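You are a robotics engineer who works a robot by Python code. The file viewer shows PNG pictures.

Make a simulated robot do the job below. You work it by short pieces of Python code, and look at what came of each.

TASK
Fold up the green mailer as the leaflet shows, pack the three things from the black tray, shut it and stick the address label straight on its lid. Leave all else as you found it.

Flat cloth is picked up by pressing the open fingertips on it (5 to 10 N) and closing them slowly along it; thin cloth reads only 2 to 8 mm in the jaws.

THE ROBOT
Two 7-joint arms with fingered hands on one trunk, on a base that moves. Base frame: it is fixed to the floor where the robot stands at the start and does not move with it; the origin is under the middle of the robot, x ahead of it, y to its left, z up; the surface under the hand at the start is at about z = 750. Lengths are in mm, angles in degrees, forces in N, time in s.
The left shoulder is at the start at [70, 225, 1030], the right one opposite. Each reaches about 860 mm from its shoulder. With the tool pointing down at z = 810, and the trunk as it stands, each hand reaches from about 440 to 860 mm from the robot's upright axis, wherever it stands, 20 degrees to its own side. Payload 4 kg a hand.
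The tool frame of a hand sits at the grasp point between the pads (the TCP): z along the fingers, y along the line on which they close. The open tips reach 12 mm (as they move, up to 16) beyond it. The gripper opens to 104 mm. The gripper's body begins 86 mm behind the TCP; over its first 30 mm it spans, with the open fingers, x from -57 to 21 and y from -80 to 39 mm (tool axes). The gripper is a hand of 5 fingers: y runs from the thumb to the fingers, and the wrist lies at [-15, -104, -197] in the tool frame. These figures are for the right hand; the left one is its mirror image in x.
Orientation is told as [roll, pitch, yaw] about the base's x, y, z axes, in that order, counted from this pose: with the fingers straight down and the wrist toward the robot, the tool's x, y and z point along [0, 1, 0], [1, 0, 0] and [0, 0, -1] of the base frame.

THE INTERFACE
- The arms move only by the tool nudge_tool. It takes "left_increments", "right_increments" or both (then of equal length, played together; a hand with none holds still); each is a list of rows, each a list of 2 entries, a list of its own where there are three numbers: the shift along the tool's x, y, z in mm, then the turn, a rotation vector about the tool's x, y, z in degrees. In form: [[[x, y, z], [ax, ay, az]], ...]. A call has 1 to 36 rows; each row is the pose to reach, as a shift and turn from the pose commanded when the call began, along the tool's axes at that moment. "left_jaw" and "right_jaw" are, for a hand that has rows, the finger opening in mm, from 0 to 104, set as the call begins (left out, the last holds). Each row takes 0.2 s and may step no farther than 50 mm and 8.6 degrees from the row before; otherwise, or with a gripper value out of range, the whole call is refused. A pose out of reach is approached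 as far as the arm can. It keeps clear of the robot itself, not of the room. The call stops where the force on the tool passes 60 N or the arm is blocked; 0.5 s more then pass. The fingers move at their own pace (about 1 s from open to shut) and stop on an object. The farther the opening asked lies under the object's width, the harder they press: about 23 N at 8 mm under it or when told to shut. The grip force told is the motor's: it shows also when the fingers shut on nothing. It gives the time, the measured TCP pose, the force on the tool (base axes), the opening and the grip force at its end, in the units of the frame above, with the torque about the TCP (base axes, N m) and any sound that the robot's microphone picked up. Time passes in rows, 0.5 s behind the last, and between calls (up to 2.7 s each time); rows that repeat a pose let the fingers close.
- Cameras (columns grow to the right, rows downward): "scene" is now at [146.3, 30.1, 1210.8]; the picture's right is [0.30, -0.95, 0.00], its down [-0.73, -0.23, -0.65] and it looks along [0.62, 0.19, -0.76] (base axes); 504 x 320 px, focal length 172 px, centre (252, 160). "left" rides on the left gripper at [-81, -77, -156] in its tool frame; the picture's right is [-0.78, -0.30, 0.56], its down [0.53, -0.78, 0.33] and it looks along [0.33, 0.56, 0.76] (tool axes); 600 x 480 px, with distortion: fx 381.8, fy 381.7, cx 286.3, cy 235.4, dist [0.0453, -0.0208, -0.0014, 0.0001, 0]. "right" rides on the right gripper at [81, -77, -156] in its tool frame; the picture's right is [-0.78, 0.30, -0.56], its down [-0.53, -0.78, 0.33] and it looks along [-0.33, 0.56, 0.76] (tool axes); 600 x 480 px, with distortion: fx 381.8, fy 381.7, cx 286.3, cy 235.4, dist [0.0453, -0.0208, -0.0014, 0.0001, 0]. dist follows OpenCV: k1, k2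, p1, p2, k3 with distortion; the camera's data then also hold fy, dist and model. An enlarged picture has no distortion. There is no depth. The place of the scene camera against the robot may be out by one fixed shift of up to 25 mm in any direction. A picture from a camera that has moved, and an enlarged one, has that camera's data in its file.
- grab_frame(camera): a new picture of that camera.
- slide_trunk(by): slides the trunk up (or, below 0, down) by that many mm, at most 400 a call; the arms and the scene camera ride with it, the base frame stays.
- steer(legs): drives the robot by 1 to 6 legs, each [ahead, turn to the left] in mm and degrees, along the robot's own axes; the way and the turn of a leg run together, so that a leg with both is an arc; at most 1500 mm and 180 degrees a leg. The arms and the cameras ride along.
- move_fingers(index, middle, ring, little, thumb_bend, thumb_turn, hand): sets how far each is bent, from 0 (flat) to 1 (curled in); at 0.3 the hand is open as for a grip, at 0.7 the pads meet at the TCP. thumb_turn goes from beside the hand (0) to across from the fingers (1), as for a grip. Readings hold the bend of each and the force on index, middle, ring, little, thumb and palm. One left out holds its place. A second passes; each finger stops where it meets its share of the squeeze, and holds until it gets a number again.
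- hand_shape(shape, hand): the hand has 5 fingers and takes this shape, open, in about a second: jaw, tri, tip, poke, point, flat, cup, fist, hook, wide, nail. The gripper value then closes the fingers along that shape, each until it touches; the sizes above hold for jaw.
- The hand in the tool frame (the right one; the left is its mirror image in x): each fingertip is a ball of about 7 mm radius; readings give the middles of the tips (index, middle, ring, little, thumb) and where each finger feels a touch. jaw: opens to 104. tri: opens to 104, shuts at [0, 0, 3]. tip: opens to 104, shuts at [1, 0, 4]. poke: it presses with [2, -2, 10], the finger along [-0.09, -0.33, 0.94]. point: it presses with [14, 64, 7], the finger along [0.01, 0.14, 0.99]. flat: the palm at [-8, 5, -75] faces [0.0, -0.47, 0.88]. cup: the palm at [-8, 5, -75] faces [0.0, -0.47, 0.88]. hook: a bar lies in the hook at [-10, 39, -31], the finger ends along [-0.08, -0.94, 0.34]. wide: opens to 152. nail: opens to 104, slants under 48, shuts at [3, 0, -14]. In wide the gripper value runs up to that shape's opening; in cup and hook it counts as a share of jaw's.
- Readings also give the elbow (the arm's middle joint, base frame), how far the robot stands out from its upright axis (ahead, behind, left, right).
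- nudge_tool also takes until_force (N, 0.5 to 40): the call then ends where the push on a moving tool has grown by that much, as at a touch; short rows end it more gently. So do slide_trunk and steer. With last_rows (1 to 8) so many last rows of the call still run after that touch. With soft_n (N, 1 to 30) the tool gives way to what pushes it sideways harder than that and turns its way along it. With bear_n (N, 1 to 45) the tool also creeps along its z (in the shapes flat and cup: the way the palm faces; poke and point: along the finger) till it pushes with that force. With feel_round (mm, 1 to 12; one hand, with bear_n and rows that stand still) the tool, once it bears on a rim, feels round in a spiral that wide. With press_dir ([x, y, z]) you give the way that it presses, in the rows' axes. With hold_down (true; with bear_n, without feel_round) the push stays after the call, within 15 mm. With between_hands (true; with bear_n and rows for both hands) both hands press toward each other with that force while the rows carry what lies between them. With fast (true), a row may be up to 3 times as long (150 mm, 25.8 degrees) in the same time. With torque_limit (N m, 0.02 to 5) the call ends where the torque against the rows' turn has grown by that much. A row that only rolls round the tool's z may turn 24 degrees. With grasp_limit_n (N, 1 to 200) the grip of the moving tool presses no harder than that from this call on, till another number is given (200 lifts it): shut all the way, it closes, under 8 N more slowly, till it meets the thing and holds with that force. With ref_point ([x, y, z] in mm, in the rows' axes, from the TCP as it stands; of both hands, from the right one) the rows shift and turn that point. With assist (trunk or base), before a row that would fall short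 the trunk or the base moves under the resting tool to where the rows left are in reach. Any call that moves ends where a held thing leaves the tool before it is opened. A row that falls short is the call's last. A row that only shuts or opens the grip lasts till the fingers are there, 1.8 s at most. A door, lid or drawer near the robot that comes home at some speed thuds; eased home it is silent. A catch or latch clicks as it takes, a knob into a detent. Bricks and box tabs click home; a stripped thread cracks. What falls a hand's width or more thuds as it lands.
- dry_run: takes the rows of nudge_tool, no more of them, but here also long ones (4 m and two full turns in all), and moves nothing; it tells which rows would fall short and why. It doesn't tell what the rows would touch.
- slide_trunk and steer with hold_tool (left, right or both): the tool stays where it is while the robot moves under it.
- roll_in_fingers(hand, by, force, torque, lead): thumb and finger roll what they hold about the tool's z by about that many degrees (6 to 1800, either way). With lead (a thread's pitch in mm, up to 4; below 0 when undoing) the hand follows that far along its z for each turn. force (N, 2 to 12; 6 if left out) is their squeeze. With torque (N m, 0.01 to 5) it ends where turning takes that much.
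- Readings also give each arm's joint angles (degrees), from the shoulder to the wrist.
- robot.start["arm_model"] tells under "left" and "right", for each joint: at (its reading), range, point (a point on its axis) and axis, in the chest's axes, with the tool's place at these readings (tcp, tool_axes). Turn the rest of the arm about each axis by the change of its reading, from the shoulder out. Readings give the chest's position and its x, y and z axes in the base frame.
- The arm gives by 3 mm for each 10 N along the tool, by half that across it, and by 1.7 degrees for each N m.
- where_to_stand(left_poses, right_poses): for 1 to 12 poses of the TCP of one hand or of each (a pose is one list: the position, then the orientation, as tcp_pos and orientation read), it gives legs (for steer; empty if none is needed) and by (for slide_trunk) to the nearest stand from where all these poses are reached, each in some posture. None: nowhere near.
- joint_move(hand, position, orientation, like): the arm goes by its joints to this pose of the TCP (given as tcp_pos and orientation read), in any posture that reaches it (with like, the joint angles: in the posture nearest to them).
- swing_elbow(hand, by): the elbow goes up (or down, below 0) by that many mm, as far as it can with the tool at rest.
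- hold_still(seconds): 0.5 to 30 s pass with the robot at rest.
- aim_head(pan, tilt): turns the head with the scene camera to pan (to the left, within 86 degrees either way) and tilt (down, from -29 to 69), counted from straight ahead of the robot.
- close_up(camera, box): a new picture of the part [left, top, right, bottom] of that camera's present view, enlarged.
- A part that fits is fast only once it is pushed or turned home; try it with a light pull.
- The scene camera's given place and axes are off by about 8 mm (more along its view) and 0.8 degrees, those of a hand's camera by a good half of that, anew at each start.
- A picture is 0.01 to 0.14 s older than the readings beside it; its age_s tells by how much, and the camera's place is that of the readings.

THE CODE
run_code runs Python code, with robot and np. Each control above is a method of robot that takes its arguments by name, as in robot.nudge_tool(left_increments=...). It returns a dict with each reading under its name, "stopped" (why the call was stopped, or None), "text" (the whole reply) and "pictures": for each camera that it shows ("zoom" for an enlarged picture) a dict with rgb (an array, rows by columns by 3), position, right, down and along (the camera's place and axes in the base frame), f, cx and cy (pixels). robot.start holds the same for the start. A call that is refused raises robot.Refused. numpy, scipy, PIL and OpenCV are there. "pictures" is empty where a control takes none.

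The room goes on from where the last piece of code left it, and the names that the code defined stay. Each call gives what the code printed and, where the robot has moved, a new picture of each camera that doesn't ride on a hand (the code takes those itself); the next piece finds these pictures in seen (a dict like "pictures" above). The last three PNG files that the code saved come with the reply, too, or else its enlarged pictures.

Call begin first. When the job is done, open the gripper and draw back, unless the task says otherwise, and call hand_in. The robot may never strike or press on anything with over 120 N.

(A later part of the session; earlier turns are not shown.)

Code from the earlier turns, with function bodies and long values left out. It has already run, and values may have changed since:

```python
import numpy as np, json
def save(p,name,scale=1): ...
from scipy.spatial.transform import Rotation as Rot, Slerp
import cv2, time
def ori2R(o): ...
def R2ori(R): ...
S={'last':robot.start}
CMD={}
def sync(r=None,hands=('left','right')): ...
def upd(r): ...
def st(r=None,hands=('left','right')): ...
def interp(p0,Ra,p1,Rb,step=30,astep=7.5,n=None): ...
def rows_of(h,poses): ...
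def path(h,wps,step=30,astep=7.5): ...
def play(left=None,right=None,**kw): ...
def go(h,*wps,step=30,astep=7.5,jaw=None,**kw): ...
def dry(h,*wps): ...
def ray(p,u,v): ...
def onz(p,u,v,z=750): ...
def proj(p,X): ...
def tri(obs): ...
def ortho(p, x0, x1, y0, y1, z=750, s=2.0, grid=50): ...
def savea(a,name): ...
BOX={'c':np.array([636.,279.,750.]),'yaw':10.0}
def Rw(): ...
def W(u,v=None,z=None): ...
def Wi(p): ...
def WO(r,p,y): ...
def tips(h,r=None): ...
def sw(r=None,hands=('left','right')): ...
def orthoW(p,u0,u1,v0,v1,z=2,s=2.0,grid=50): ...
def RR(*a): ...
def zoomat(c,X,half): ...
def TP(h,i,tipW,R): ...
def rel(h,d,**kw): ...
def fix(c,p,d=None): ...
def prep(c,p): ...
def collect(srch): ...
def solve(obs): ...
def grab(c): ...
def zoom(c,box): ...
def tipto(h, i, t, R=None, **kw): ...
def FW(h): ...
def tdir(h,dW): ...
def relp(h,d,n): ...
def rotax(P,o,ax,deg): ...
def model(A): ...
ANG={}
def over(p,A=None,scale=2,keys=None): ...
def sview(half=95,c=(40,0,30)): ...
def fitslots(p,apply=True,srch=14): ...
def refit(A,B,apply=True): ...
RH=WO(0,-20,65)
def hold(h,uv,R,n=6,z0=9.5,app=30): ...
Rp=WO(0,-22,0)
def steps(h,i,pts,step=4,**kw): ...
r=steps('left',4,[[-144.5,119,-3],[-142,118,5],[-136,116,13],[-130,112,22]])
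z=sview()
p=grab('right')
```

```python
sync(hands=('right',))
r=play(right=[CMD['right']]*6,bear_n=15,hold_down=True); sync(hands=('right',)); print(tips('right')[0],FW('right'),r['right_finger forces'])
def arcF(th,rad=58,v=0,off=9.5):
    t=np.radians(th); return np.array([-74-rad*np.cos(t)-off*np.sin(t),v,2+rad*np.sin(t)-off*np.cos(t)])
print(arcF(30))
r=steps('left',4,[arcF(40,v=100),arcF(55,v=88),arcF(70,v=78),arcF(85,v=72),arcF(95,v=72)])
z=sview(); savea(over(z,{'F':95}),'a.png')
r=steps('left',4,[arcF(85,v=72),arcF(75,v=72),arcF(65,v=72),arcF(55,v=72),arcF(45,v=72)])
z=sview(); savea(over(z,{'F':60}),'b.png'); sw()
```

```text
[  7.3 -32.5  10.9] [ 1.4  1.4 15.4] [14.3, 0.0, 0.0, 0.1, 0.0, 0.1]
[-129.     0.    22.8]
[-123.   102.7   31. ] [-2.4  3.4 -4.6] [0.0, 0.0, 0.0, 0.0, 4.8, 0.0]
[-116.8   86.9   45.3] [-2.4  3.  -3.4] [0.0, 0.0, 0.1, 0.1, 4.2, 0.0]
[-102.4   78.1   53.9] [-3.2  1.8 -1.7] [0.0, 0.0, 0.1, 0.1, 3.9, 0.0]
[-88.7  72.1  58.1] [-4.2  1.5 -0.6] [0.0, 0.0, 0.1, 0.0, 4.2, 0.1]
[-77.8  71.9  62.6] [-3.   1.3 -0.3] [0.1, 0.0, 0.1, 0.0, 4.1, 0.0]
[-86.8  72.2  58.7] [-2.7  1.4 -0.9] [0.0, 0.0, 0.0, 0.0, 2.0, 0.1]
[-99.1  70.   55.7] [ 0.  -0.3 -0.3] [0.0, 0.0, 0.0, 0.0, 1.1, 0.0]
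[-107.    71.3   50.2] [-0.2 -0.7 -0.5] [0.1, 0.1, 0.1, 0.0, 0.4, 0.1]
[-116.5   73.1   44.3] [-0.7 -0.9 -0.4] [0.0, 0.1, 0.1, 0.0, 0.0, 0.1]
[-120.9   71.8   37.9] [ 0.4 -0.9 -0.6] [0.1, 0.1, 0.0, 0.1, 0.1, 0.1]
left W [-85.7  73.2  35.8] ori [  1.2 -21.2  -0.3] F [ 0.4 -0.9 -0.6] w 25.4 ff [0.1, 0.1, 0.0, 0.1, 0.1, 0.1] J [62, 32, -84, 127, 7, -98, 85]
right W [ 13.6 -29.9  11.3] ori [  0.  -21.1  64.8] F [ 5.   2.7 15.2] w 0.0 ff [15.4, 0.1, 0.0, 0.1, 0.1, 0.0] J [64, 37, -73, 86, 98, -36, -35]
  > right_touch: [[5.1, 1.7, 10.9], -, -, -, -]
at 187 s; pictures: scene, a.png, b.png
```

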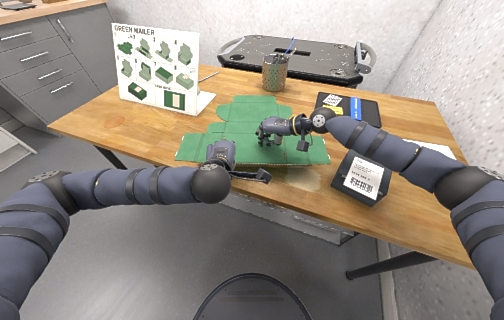

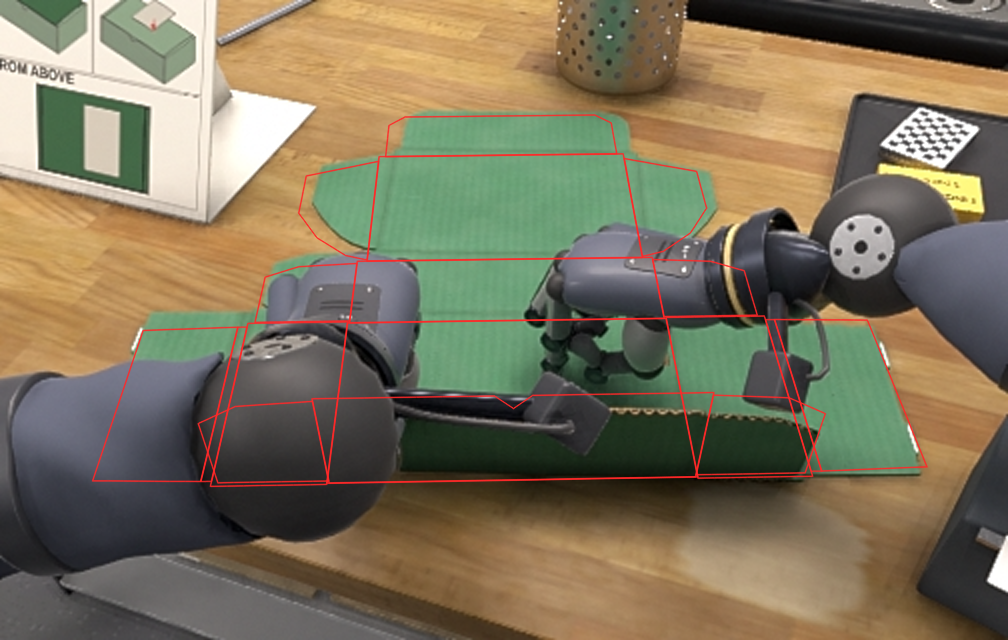

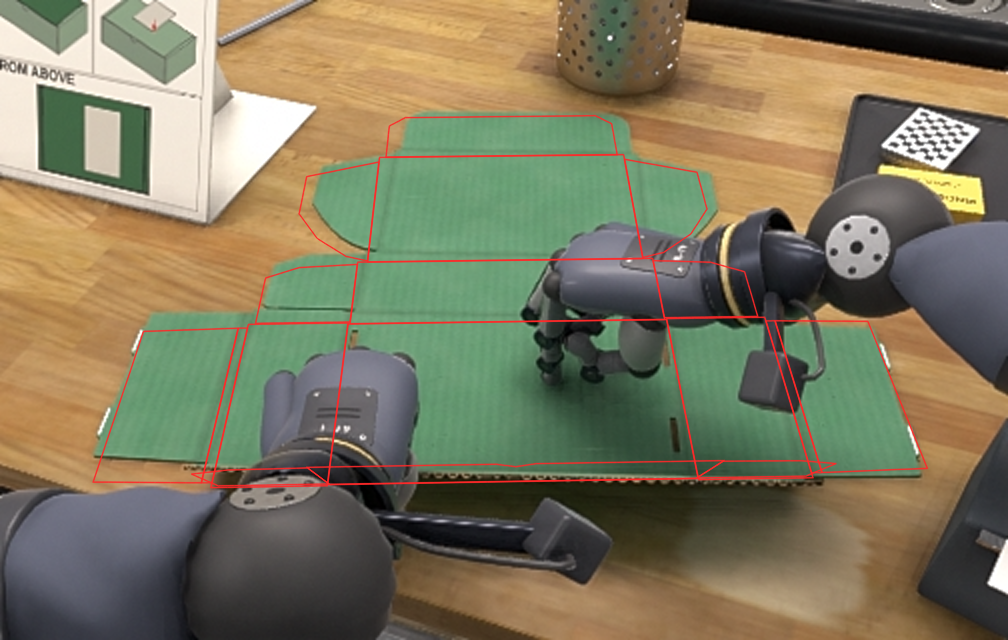

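```python
z=sview(); 
pts=[(352,338),(667,352),(675,436)]
A=[(39,111.5),(39,-111.5),(-39,-111.5)]
savea(orthoW(z,-120,380,-300,300,s=1.6),'a.png')
fitslots(z)
savea(over(z,{'F':53}),'b.png')
```

```text
slot (39, 111.5) [ 51.2 111.3] 0.53
slot (-39, 111.5) [-33.5 121. ] 0.24
slot (39, -111.5) [  41.2 -111.3] 0.66
slot (-39, -111.5) [ -35.5 -107.7] 0.86
shift [8.2 1.9] turn -2.74 res [0.6 0.6]
{'c': array([644.4, 278.2, 750. ]), 'yaw': np.float64(8.609026720102417)}
at 187 s; pictures: a.png, b.png
```

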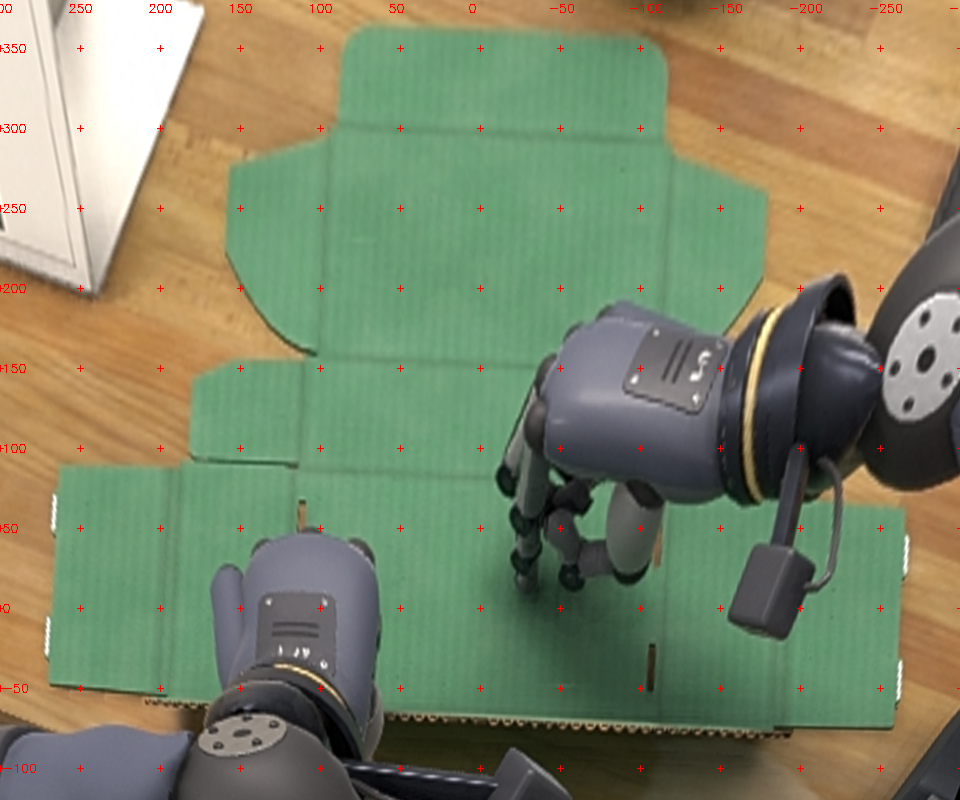

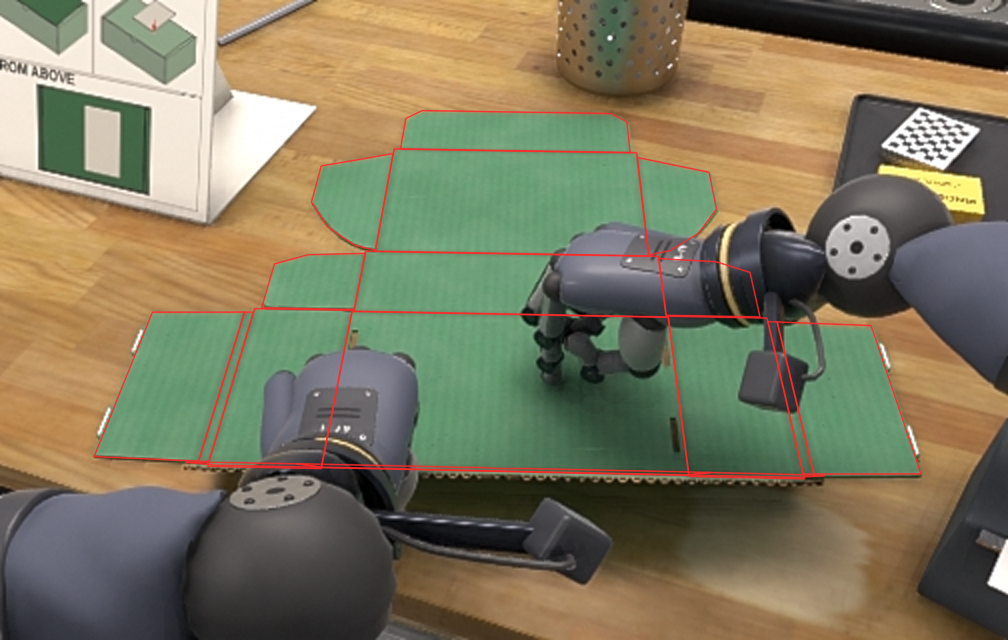

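```python
sync(hands=('right',)); r=rel('right',[0,0,16],step=5)
hold('right',(35,-15),WO(0,-20,70),n=15)
Rp=WO(0,-15,-10)
r=go('left',TP('left',4,arcF(35,v=45,rad=60),Rp))
r=steps('left',4,[arcF(a,v=45) for a in (55,70,85,100,112,122,126)])
f0=r['left_finger forces'][4]
z=sview(); savea(over(z,{'F':125}),'a.png')
for i in range(3):
    r=upd(robot.hold_still(seconds=2)); print(r['left_finger forces'][4])
r=steps('left',4,[arcF(a,v=45) for a in (115,105,95,85,75,65)])
z=sview(); savea(over(z,{'F':90}),'b.png'); sw()
```

```text
NOTE right off by 11.0
NOTE right off by 11.1
NOTE right off by 13.8
STOP: stopped in row 7 (right hand): the force on the tool changed by as much as was asked; the commanded pose now lies on the row's line, as far along as the tool got
hold tip [ 36.5 -13.9   7.4] F [-2.8  0.1 14. ]
[-112.9   45.1   42.5] [-1.2  0.2 -1.5] [0.1, 0.0, 0.0, 0.0, 1.2, 0.1]
[-104.4   45.4   53.7] [-1.7  0.3 -1.5] [0.0, 0.0, 0.0, 0.0, 2.0, 0.0]
[-89.2  44.9  57.8] [-3.2  0.1 -1.2] [0.0, 0.1, 0.1, 0.1, 3.4, 0.1]
[-73.4  45.7  62. ] [-4.1  0.5 -1.3] [0.0, 0.0, 0.0, 0.1, 3.9, 0.0]
[-60.9  44.4  58.7] [-4.2  1.1  0.2] [0.1, 0.0, 0.0, 0.0, 4.2, 0.0]
[-52.   45.2  56.4] [-4.2  0.4  0.3] [0.0, 0.1, 0.0, 0.0, 4.4, 0.1]
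[-49.1  44.7  54.3] [-5.1 -0.3  0.9] [0.1, 0.1, 0.0, 0.1, 4.4, 0.1]
3.7
3.3
3.2
[-55.1  44.3  59.1] [-1.4 -0.3  0.8] [0.1, 0.0, 0.0, 0.0, 1.9, 0.0]
[-66.8  45.   60. ] [-1.4  0.4 -0.3] [0.0, 0.0, 0.1, 0.0, 0.6, 0.1]
[-80.1  45.1  60.3] [-0.4  0.1  0.5] [0.1, 0.1, 0.0, 0.0, 0.0, 0.0]
[-86.8  44.   58.1] [-0.4  0.6  0.6] [0.1, 0.0, 0.0, 0.0, 0.0, 0.1]
[-99.5  46.1  57.4] [-0.7 -0.5  0.8] [0.0, 0.0, 0.0, 0.1, 0.0, 0.0]
[-106.2   44.9   53.2] [0.4 1.8 3.8] [0.1, 4.4, 0.1, 0.0, 0.0, 0.0]
left W [-71.9  40.3  47.1] ori [  0.7 -14.5 -10. ] F [0.4 1.8 3.8] w 25.1 ff [0.1, 4.4, 0.1, 0.0, 0.0, 0.0] J [66, 32, -79, 121, 22, -83, 73]
right W [ 39.5 -16.1  10.3] ori [ -0.2 -20.   70.4] F [-0.5 -4.4 14.9] w 0.0 ff [15.3, 0.0, 0.1, 0.0, 0.0, 0.0] J [64, 29, -70, 74, 102, -43, -44]
  > left_touch: [-, [9.7, 9.8, -22.7], -, -, -]
  > right_touch: [[4.1, 6.7, 10.6], -, -, -, -]
at 216 s; pictures: scene, a.png, b.png
```

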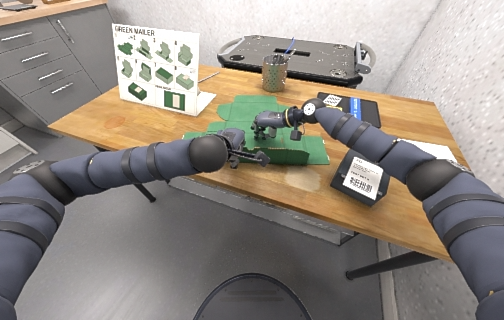

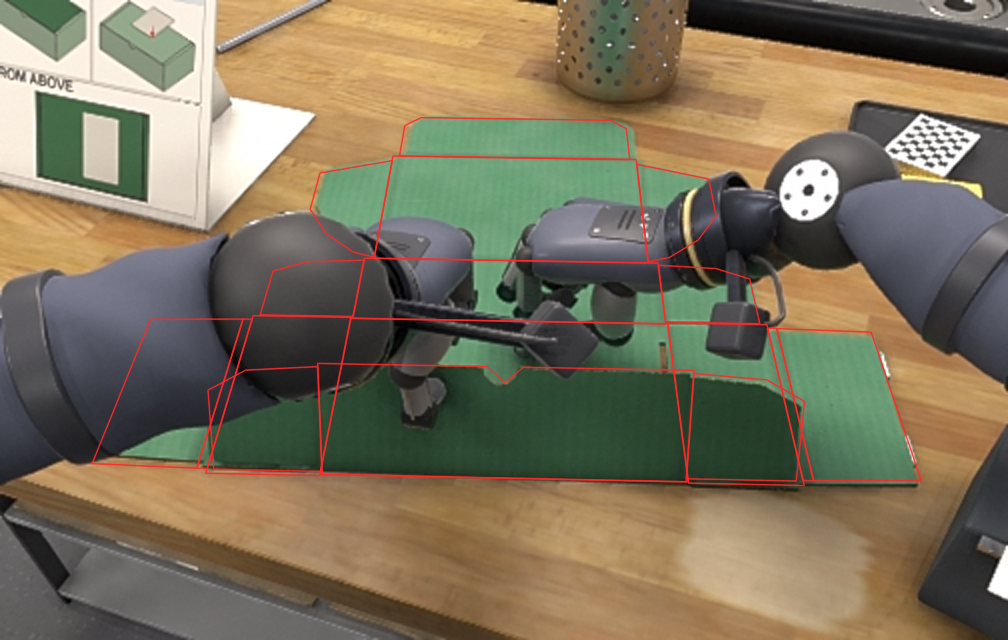

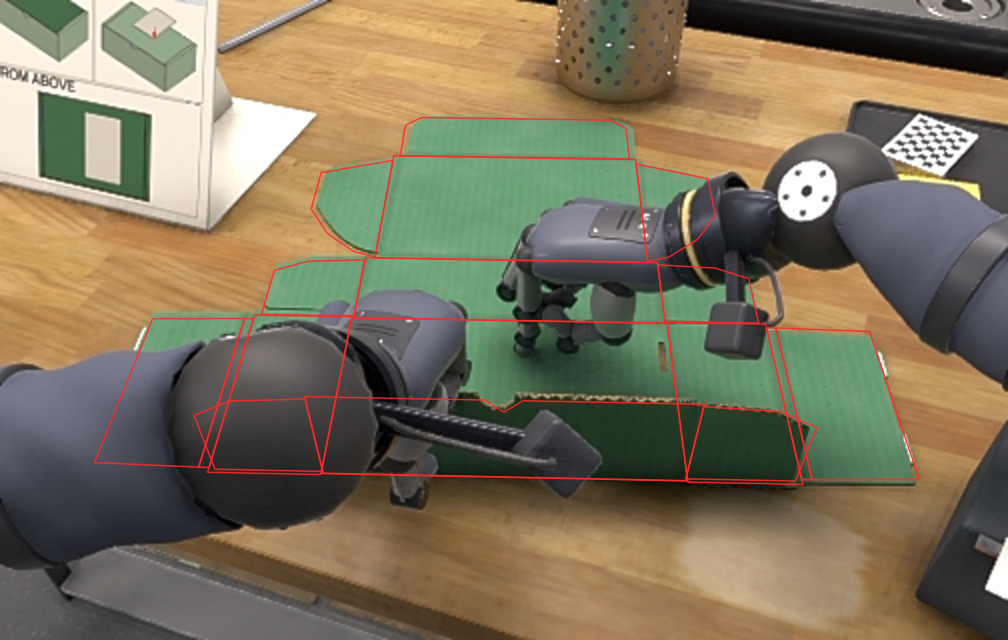

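```python
r=rel('left',[-3,0,45],step=10); sync(hands=('left',))
def release(h,up=25):
    sync(hands=(h,)); r=rel(h,[0,0,up],step=6); sync(hands=(h,)); return r
release('right',30)
def park(hs=('left','right'),z=190):
    a={}
    for h in hs:
        s=1 if h=='left' else -1
        p=Wi(CMD[h][0]); a[h]=path(h,[(W(p[0],p[1],max(p[2],z-40)),None),(W(-60,s*250,z),WO(0,0,-s*30))])
    return play(**a)
park()
z=sview(); fitslots(z); ANG['F']=93; savea(over(z),'a.png')
p=grab('right'); savea(over(p,scale=1.5),'b.png'); sw()
```

```text
NOTE right off by 10.0
slot (39, 111.5) [ 43.2 113. ] 0.94
slot (-39, 111.5) [-42.8 100.3] 0.3
slot (39, -111.5) [  38.2 -110.7] 0.92
slot (-39, -111.5) [ -39.5 -104.3] 0.29
shift [1.7 2. ] turn -1.28 res [0.4 0.4]
{'c': array([645.7, 280.4, 750. ]), 'yaw': np.float64(7.328410367152193)}
left W [-66.2 246.7 192.4] ori [  0.2   0.4 -28.8] F [-0.6  0.1  0.5] w 25.1 ff [0.0, 0.0, 0.0, 0.0, 0.1, 0.0] J [79, 60, -58, 107, 83, -78, 13]
right W [ -56.2 -253.4  189.6] ori [ 0.1  0.1 30.7] F [ 0.4  0.1 -0.1] w 0.0 ff [0.0, 0.0, 0.0, 0.1, 0.0, 0.1] J [90, 66, -72, 112, 85, -72, 19]
at 223 s; pictures: scene, a.png, b.png
```

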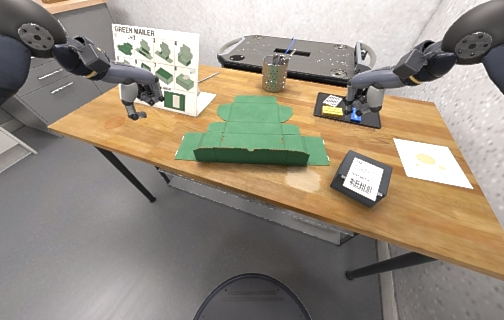

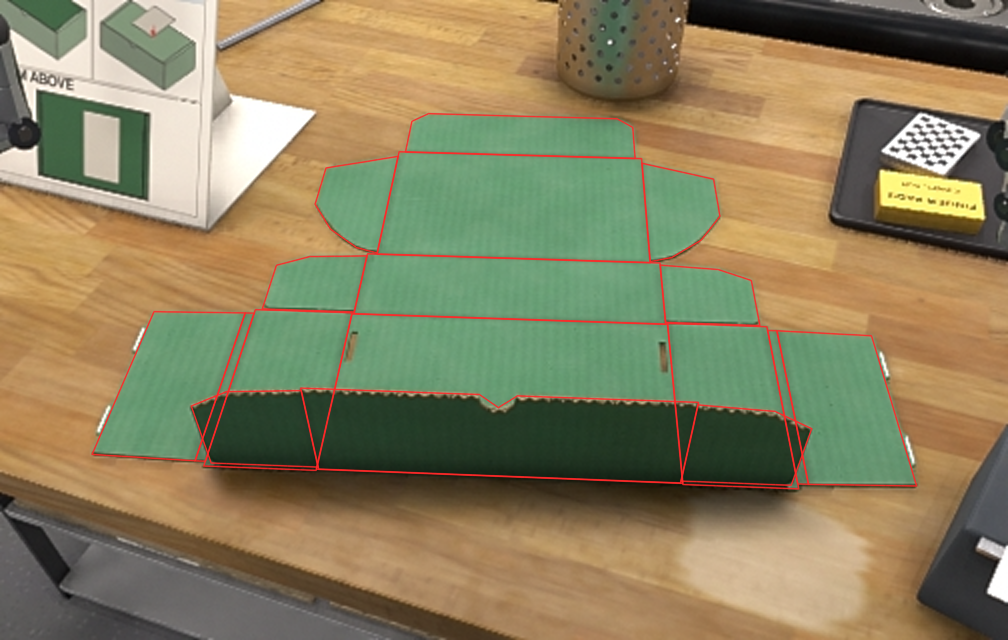

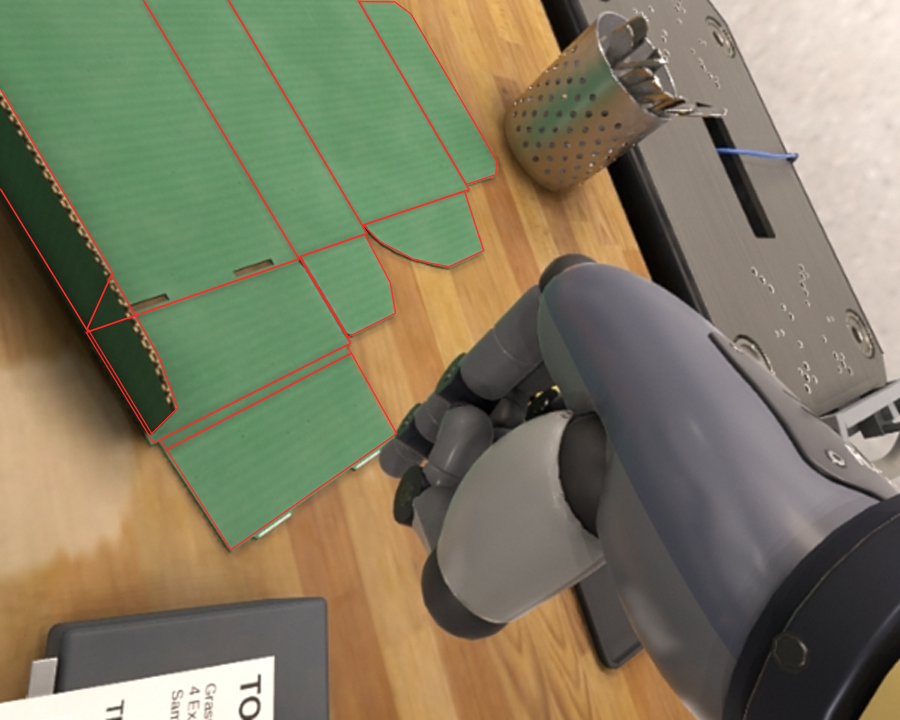

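```python
r=upd(robot.hand_shape(shape='hook',hand='right')); print(r['right_fingertips'],r['right_bend'],r['right_gripper_width'])
r=upd(robot.hand_shape(shape='jaw',hand='left'))
r=go('right',(W(-130,-30,220),RR(('z',85),('y',35)))); sw()
z=zoomat('scene',CMD['right'][0]-CMD['right'][1][:,2]*40,60); 
def marktool(im,p,h,pts,scale=2):
    P,R=np.array(S['last'][h+'_tcp_pos']),ori2R(S['last'][h+'_orientation'])
    for q in proj(p,P+np.array(pts,float)@R.T): cv2.drawMarker(im,tuple(np.int32((q+.5)*scale)),(255,0,0),cv2.MARKER_CROSS,8,1)
    return im
im=over(z,keys=['none']); marktool(im,z,'right',[[0,y,zz] for y in range(-60,81,20) for zz in range(-100,1,20)]); savea(im,'a.png')
print(r['robot x, y, heading'],r['chest position'])
```

```text
[[7.7, 34.2, -16.2], [-10.6, 37.5, -10.1], [-27.8, 33.5, -14.1], [-47.6, 24.1, -28.0], [49.6, 48.4, -42.0]] [0.58, 0.51, 0.55, 0.63, 0.76, 0.16] 40.2
left W [-66.8 246.9 194. ] ori [  0.2   0.5 -28.8] F [ 0.4 -0.6  0.9] w 97.6 ff [0.0, 0.0, 0.1, 0.1, 0.0, 0.1] J [79, 60, -58, 107, 83, -78, 13]
right W [-130.6  -30.5  219.4] ori [34.8  2.9 85.6] F [-0.7  0.1  0.1] w 40.2 ff [0.0, 0.0, 0.1, 0.0, 0.0, 0.1] J [86, 26, -68, 79, 126, -90, -11]
[55.0, 178.2, 10.3] [59.1, 176.8, 1041.3]
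at 229 s; pictures: scene, a.png
```

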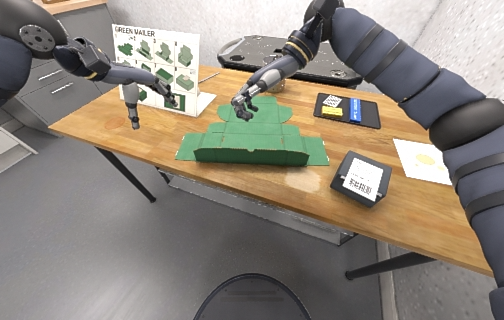

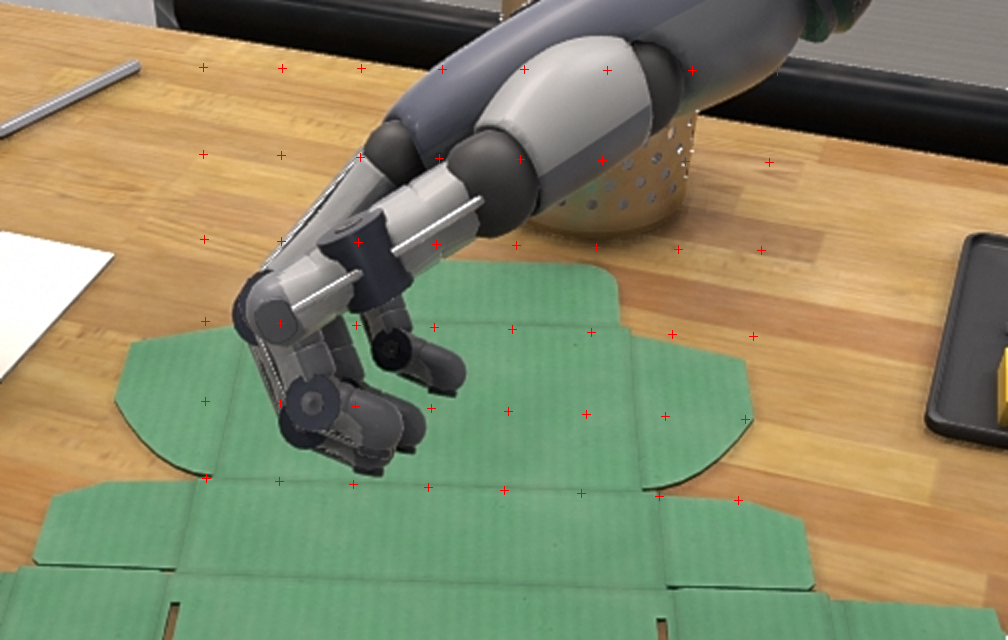

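```python
park(('right',))
def P6(pr): return list(map(float,pr[0]))+list(map(float,R2ori(pr[1])))
hkR=[7.7,34.2,-16.2]; hkL=[-7.7,34.2,-16.2]
for pit in (-10,-20):
    a=robot.where_to_stand(right_poses=[P6(TP('right',hkR,[375,45,15],WO(0,pit,0))),P6(TP('right',hkR,[260,45,200],WO(0,pit,0))),P6(TP('right',hkR,[-130,45,180],WO(0,0,0)))],
        left_poses=[P6((W(-74,90,50),WO(0,5,0))),P6((W(-98,90,45),WO(0,-10,0))),P6(TP('left',[-2.7,5.9,5],[10,225,9],WO(0,-15,-70)))]); print(a['text'])
    a=robot.where_to_stand(left_poses=[P6(TP('left',hkL,[375,20,15],WO(0,pit,0))),P6(TP('left',hkL,[260,20,200],WO(0,pit,0))),P6(TP('left',hkL,[-130,20,180],WO(0,0,0)))],
        right_poses=[P6((W(-74,-70,50),WO(0,5,0))),P6((W(-98,-70,45),WO(0,-10,0))),P6(TP('right',[2.7,5.9,5],[10,-225,9],WO(0,-15,70)))]); print(a['text'])
```

```text
legs: [[150.0, 0.0], [0.0, 30.0]]
by: -100.0
legs: [[150.0, 0.0], [0.0, -30.0]]
by: -200.0
legs: [[0.0, 26.6], [167.7, 0.0], [0.0, -11.6]]
by: -100.0
legs: [[0.0, -26.6], [167.7, 0.0], [0.0, 11.6]]
by: -200.0
at 235 s; pictures: scene
```

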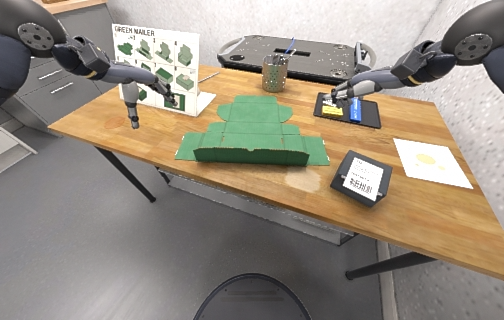

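```python
r=upd(robot.hand_shape(shape='tri',hand='left'))
r=go('left',(W(-72.5,50,130),WO(0,0,0)),jaw=50)
def tcpto(h,t,R=None,**kw):
    R=CMD[h][1] if R is None else R
    r=go(h,(W(t),R),**kw); e=np.array(t,float)-Wi(r[h+'_tcp_pos'])
    if not r['stopped'] and np.linalg.norm(e)>0.7: r=rel(h,e)
    return r
r=tcpto('left',[-72.5,50,52],step=15); print(tips('left'))
r=play(left=[CMD['left']]*3,left_jaw=14); r=play(left=[CMD['left']]*5,left_jaw=0,grasp_limit_n=14); sw(hands=('left',)); print(tips('left'),r['left_grasp_force'])
r=rel('left',[-35,25,0],step=4); sw(hands=('left',))
BOX['c']=W(-35,25,0)
z=sview(); fitslots(z); savea(over(z),'a.png')
```

```text
[[ -41.1   41.7   47.3]
 [ -40.1   60.1   47.7]
 [ -79.2   75.7  107.1]
 [ -79.9   87.3  114.7]
 [-106.1   51.8   49.2]]
left W [-72.8  50.9  51.7] ori [ 0.   0.4 -0.2] F [ 0.9 -0.2 -0.2] w 0.0 ff [7.3, 6.0, 0.1, 0.0, 13.3, 0.0] J [72, 30, -77, 113, 42, -90, 74]
  > left_touch: [[-9.0, 2.1, 3.4], [8.9, 1.8, 4.4], -, -, [0.2, -1.1, 4.1]]
[[-66.1  41.9  48. ]
 [-65.2  59.8  47.7]
 [-78.6  74.6 113.9]
 [-79.9  87.5 119.8]
 [-79.2  50.8  48.4]] 14.4
left W [-107.7   75.9   53.3] ori [ 0.   0.4 -0.2] F [ 0.3  0.2 -0.2] w 0.0 ff [7.0, 6.6, 0.1, 0.1, 13.4, 0.0] J [71, 36, -77, 122, 42, -92, 77]
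  > left_touch: [[-9.9, 2.2, 3.9], [9.0, 2.2, 4.0], -, -, [0.0, -0.4, 3.4]]
slot (39, 111.5) [ 29.8 125.7] 0.41
slot (-39, 111.5) [-46.5 102.7] 0.2
slot (39, -111.5) [  34.2 -116.3] 0.92
slot (-39, -111.5) [ -49.5 -103.3] 0.35
no fit
at 248 s; pictures: scene, a.png
```

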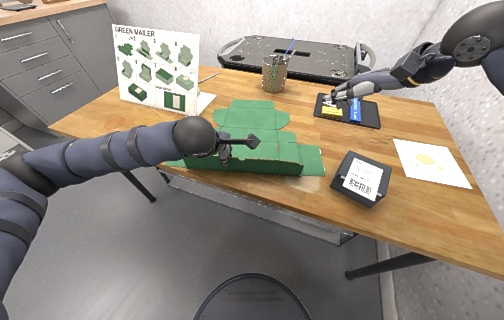

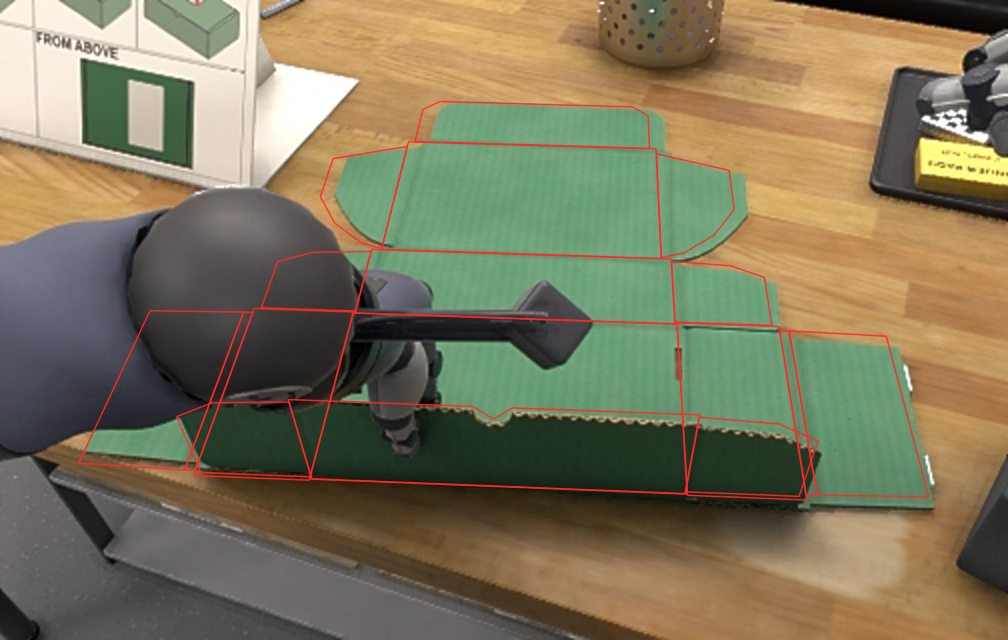

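```python
def px2W(p,uv,z=2,scale=2): return Wi(onz(p,(uv[0]+.5)/scale-.5,(uv[1]+.5)/scale-.5,750+z))
B=[px2W(z,q) for q in [(81,456),(934,506),(901,347),(747,174)]]; print(B)
refit([(-69,264),(-69,-264),(69,-264),(261,-168.4)],B)
def about(h,o,ax,deg,n,hand_share=1.0,extra=(0,0,0)):
    p,R=CMD[h]; o=W(o); ax=Rw()@np.array(ax,float); out=[]
    for i in range(1,n+1):
        M=Rot.from_rotvec(np.radians(deg*i/n)*ax).as_matrix(); M2=Rot.from_rotvec(np.radians(deg*i/n*hand_share)*ax).as_matrix()
        out.append((o+M@(p-o)+Rw()@np.array(extra,float)*min(1,3*i/n),M2@R))
    return out
pinch0=CMD['left']
r=play(left=about('left',[-74,0,0],[0,1,0],-24,10,0.7,(0,0,-2.5))); sw(hands=('left',)); print(tips('left')[[0,1,4]])
z=sview(); savea(over(z),'a.png'); p=grab('right'); savea(over(p,scale=1.5),'b.png')
```

```text
[array([-63.7, 264.4,   2. ]), array([ -76., -266.,    2.]), array([  58.4, -272.5,    2. ]), array([ 256. , -183.3,    2. ])]
shift [-1.  -4.8] turn -1.76 res [3.7 2.2 2.2 2.5]
{'c': array([607.5, 295.9, 750. ]), 'yaw': np.float64(5.5658322765776855)}
left W [-94.8  53.8  49.5] ori [ -0.4 -16.7   2. ] F [1.4 0.1 4.4] w 0.0 ff [8.2, 7.5, 0.0, 0.0, 13.3, 0.0] J [66, 38, -85, 134, 16, -94, 86]
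  > left_touch: [[-9.0, 2.2, 3.8], [9.1, 2.5, 3.8], -, -, [0.8, -0.9, 3.2]]
[[-87.2  44.7  47.5]
 [-86.7  63.1  47.9]
 [-99.4  54.6  44.1]]
at 251 s; pictures: scene, a.png, b.png
```

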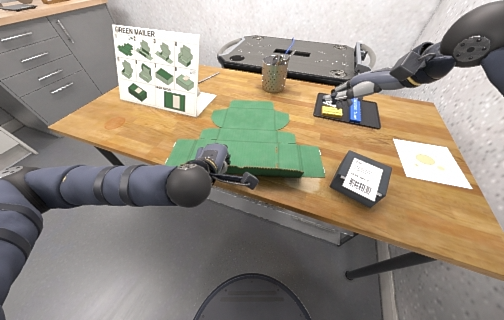

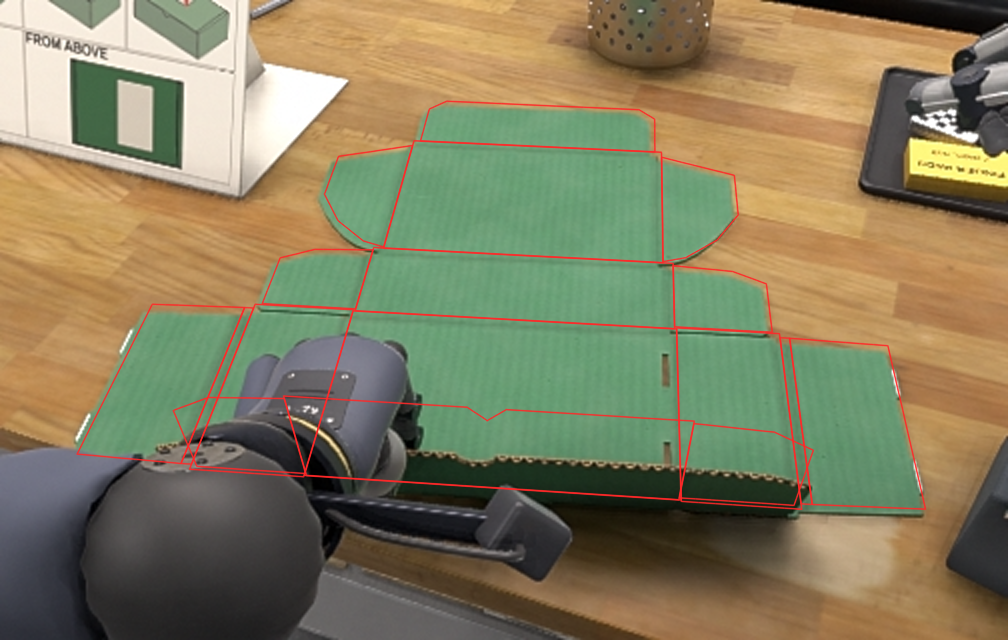

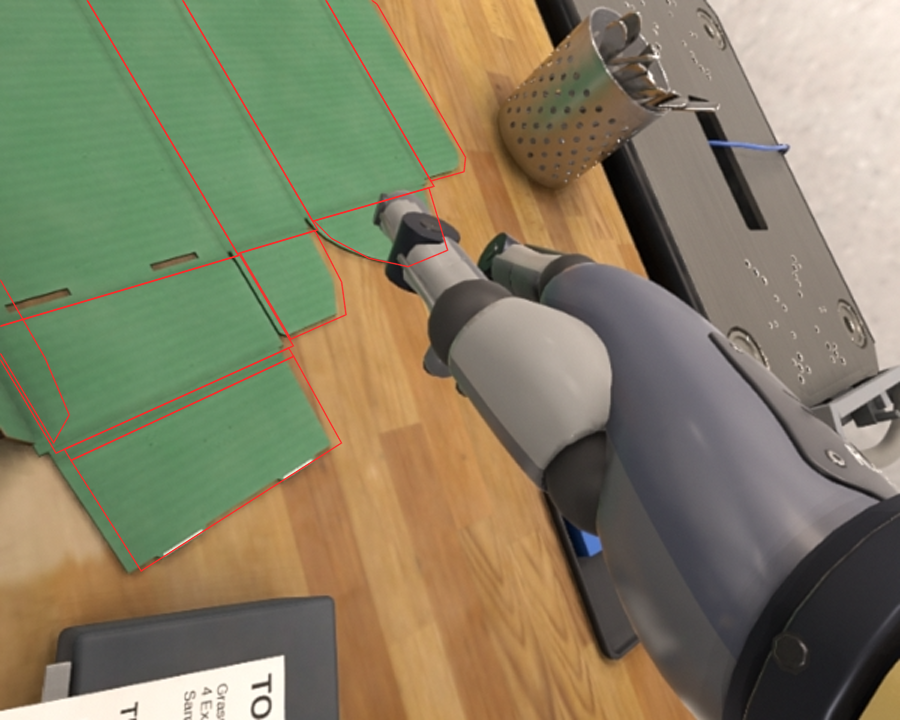

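```python
r=play(left=about('left',[-78,0,0],[0,1,0],-20,10,0.3,(0,0,-0.5))); sw(hands=('left',)); print(tips('left')[[0,1,4]])
r=upd(robot.hold_still(seconds=1)); print(FW('left'),r['left_ft_torque'])
z=sview(); savea(over(z),'a.png'); p=grab('right'); savea(over(p,scale=1.5),'b.png')
```

```text
left W [-107.6   53.2   42.6] ori [ -0.6 -22.7   2. ] F [1.4 0.4 5.8] w 0.0 ff [10.0, 8.6, 0.0, 0.1, 14.0, 0.0] J [64, 38, -90, 138, 4, -96, 90]
  > left_touch: [[-8.6, 1.8, 5.3], [8.9, 2.3, 3.5], -, -, [0.6, -1.2, 2.0]]
[[ -99.9   44.2   41.4]
 [-100.    62.    43.2]
 [-111.6   54.1   36.7]]
[1.5 1.3 7.2] [-0.01, -0.12, -0.01]
at 254 s; pictures: scene, a.png, b.png
```

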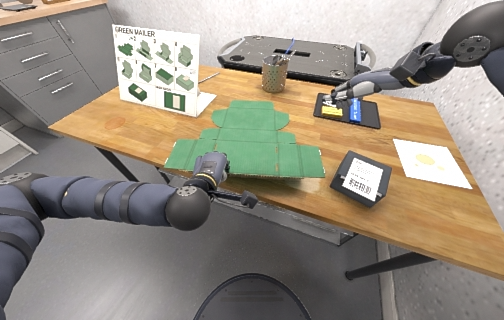

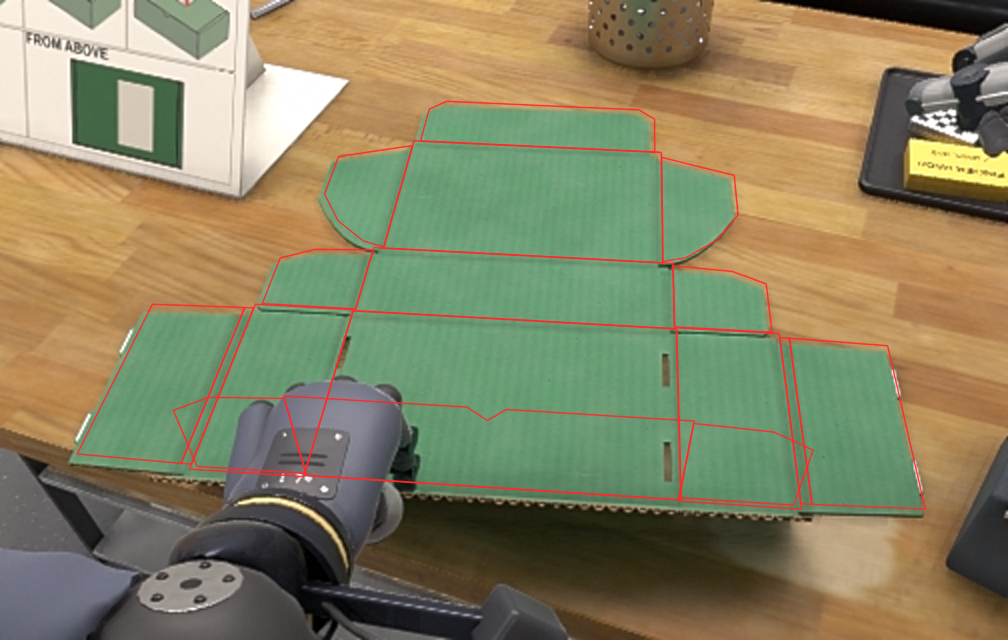

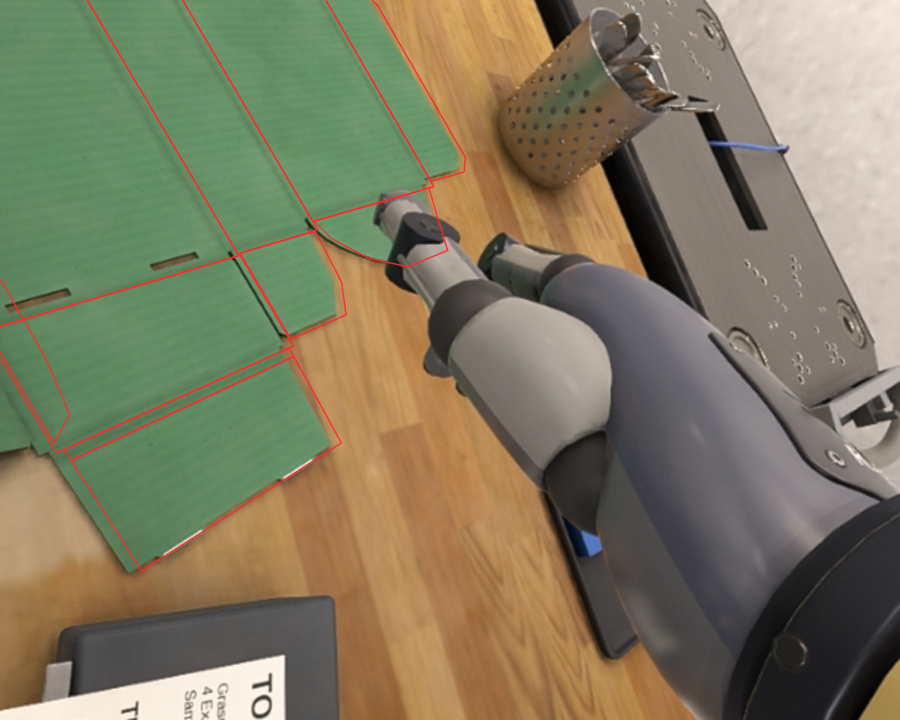

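```python
r=play(left=about('left',[-78,0,0],[0,1,0],20,8,0.3,(0,0,0)))
r=play(left=about('left',[-76,0,0],[0,1,0],38,12,0.6,(0,0,0))); sw(hands=('left',))
r=upd(robot.hold_still(seconds=3))
r=play(left=[CMD['left']]*5,left_jaw=60); sync(hands=('left',))
r=rel('left',[0,0,70],step=12); park(('left',))
z=sview(); fitslots(z); savea(over(z),'a.png'); p=grab('right'); savea(over(p,scale=1.5),'b.png')
```

```text
left W [-65.8  53.4  50.6] ori [0.1 6.1 1.7] F [-1.9 -0.8  5.4] w 0.0 ff [6.8, 6.0, 0.1, 0.1, 14.7, 0.0] J [72, 34, -76, 116, 48, -92, 73]
  > left_touch: [[-10.9, 0.6, 3.4], [8.8, 2.1, 3.7], -, -, [0.6, -2.6, 2.8]]
slot (39, 111.5) [ 49.8 111.7] 0.95
slot (-39, 111.5) [-24.8 113.7] 0.18
slot (39, -111.5) [  45.5 -111.7] 0.93
slot (-39, -111.5) [ -24.8 -111.3] 0.23
shift [8.7 0.8] turn -1.11 res [0.2 0.2]
{'c': array([616.1, 297.4, 750. ]), 'yaw': np.float64(4.454262600883478)}
at 269 s; pictures: scene, a.png, b.png
```

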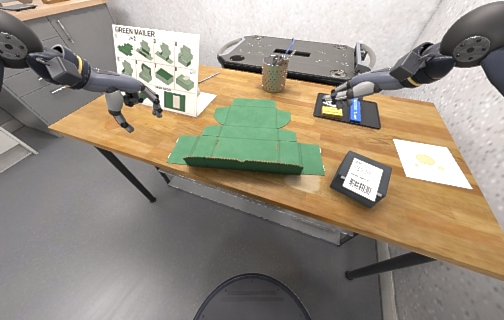

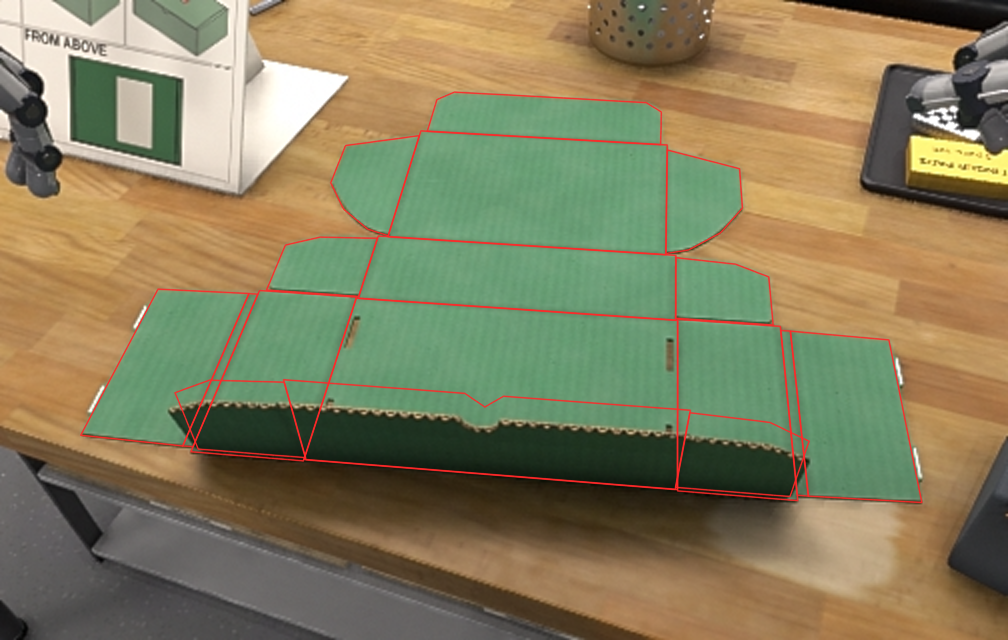

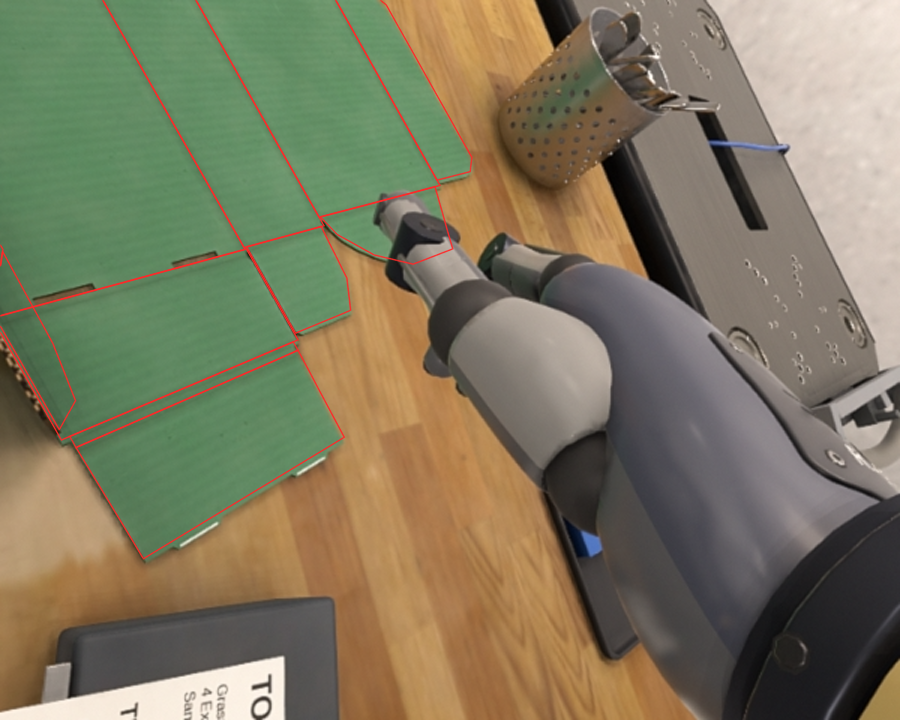

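```python
ANG['F']=78
r=upd(robot.steer(legs=[[0,7.4],[109,0],[0,-2.7]])); sync(); print(r['robot x, y, heading'],r['stands out'],r['stopped'])
r=upd(robot.aim_head(pan=-4,tilt=52))
z=sview(110); fitslots(z); savea(over(z),'a.png'); sw()
print('leaflet corners',Wi([974.6,523.5,750]),Wi([787,553,750]),'cup',px2W(seen['scene'],(0,0),0))
r=upd(robot.move_fingers(little=0.1,hand='right')); print(r['right_fingertips'])
dry('right',TP('right',hkR,[300,60,150],WO(0,-15,35)),TP('right',hkR,[375,100,20],WO(0,-15,35)))
dry('left',(W(-84,100,130),WO(0,0,0)),(W(-84,100,50),WO(0,0,0)),(W(-84,90,150),WO(10,5,0)))
```

```text
[166.4, 211.6, 15.0] [602.0, 270.0, 596.0, 590.0] None
slot (39, 111.5) [ 38.8 111.7] 0.95
slot (-39, 111.5) [-36.8 111.7] 0.72
slot (39, -111.5) [  38.5 -111.7] 0.93
slot (-39, -111.5) [ -37.5 -111.7] 0.72
shift [ 0.7 -0. ] turn -0.11 res [1.2 1.2 1.  1. ]
{'c': array([616.8, 297.5, 750. ]), 'yaw': np.float64(4.33960606853796)}
left W [  4.3 316.  186.9] ori [  0.2   0.2 -23.8] F [ 0.7 -0.5 -0.2] w 59.3 ff [0.0, 0.0, 0.0, 0.0, 0.0, 0.0] J [74, 66, -53, 109, 87, -77, 7]
right W [ 103.  -199.4  190.5] ori [ 0.   0.  37.5] F [ 0.1  1.  -0.4] w 40.2 ff [0.0, 0.0, 0.1, 0.0, 0.1, 0.0] J [91, 66, -73, 113, 84, -71, 22]
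leaflet corners [373.9 198.3   0. ] [189.  241.9   0. ] cup [2946.4 4428.7    0. ]
[[7.7, 33.4, -16.2], [-10.8, 37.3, -9.8], [-28.5, 31.5, -14.8], [-47.4, 36.7, -24.1], [50.4, 49.7, -41.4]]
right hand would fall short: row 2 (row 2: the arm is stretched; short by 7.0 mm and 0.0 degrees; the last pose is in reach with the trunk moved by -50.0 mm; with assist the robot looks for a place from which the rows are in reach)
right fingertips at the last pose, as now bent (base frame): [[982.0, 424.0, 769.0], [998.0, 413.0, 764.0], [1003.0, 395.0, 767.0], [1017.0, 382.0, 777.0], [962.0, 462.0, 798.0]]
every row is in reach
left fingertips at the last pose, as now bent (base frame): [[564.0, 375.0, 891.0], [563.0, 393.0, 894.0], [524.0, 395.0, 959.0], [523.0, 405.0, 967.0], [489.0, 378.0, 900.0]]
at 273 s; pictures: scene, a.png
```

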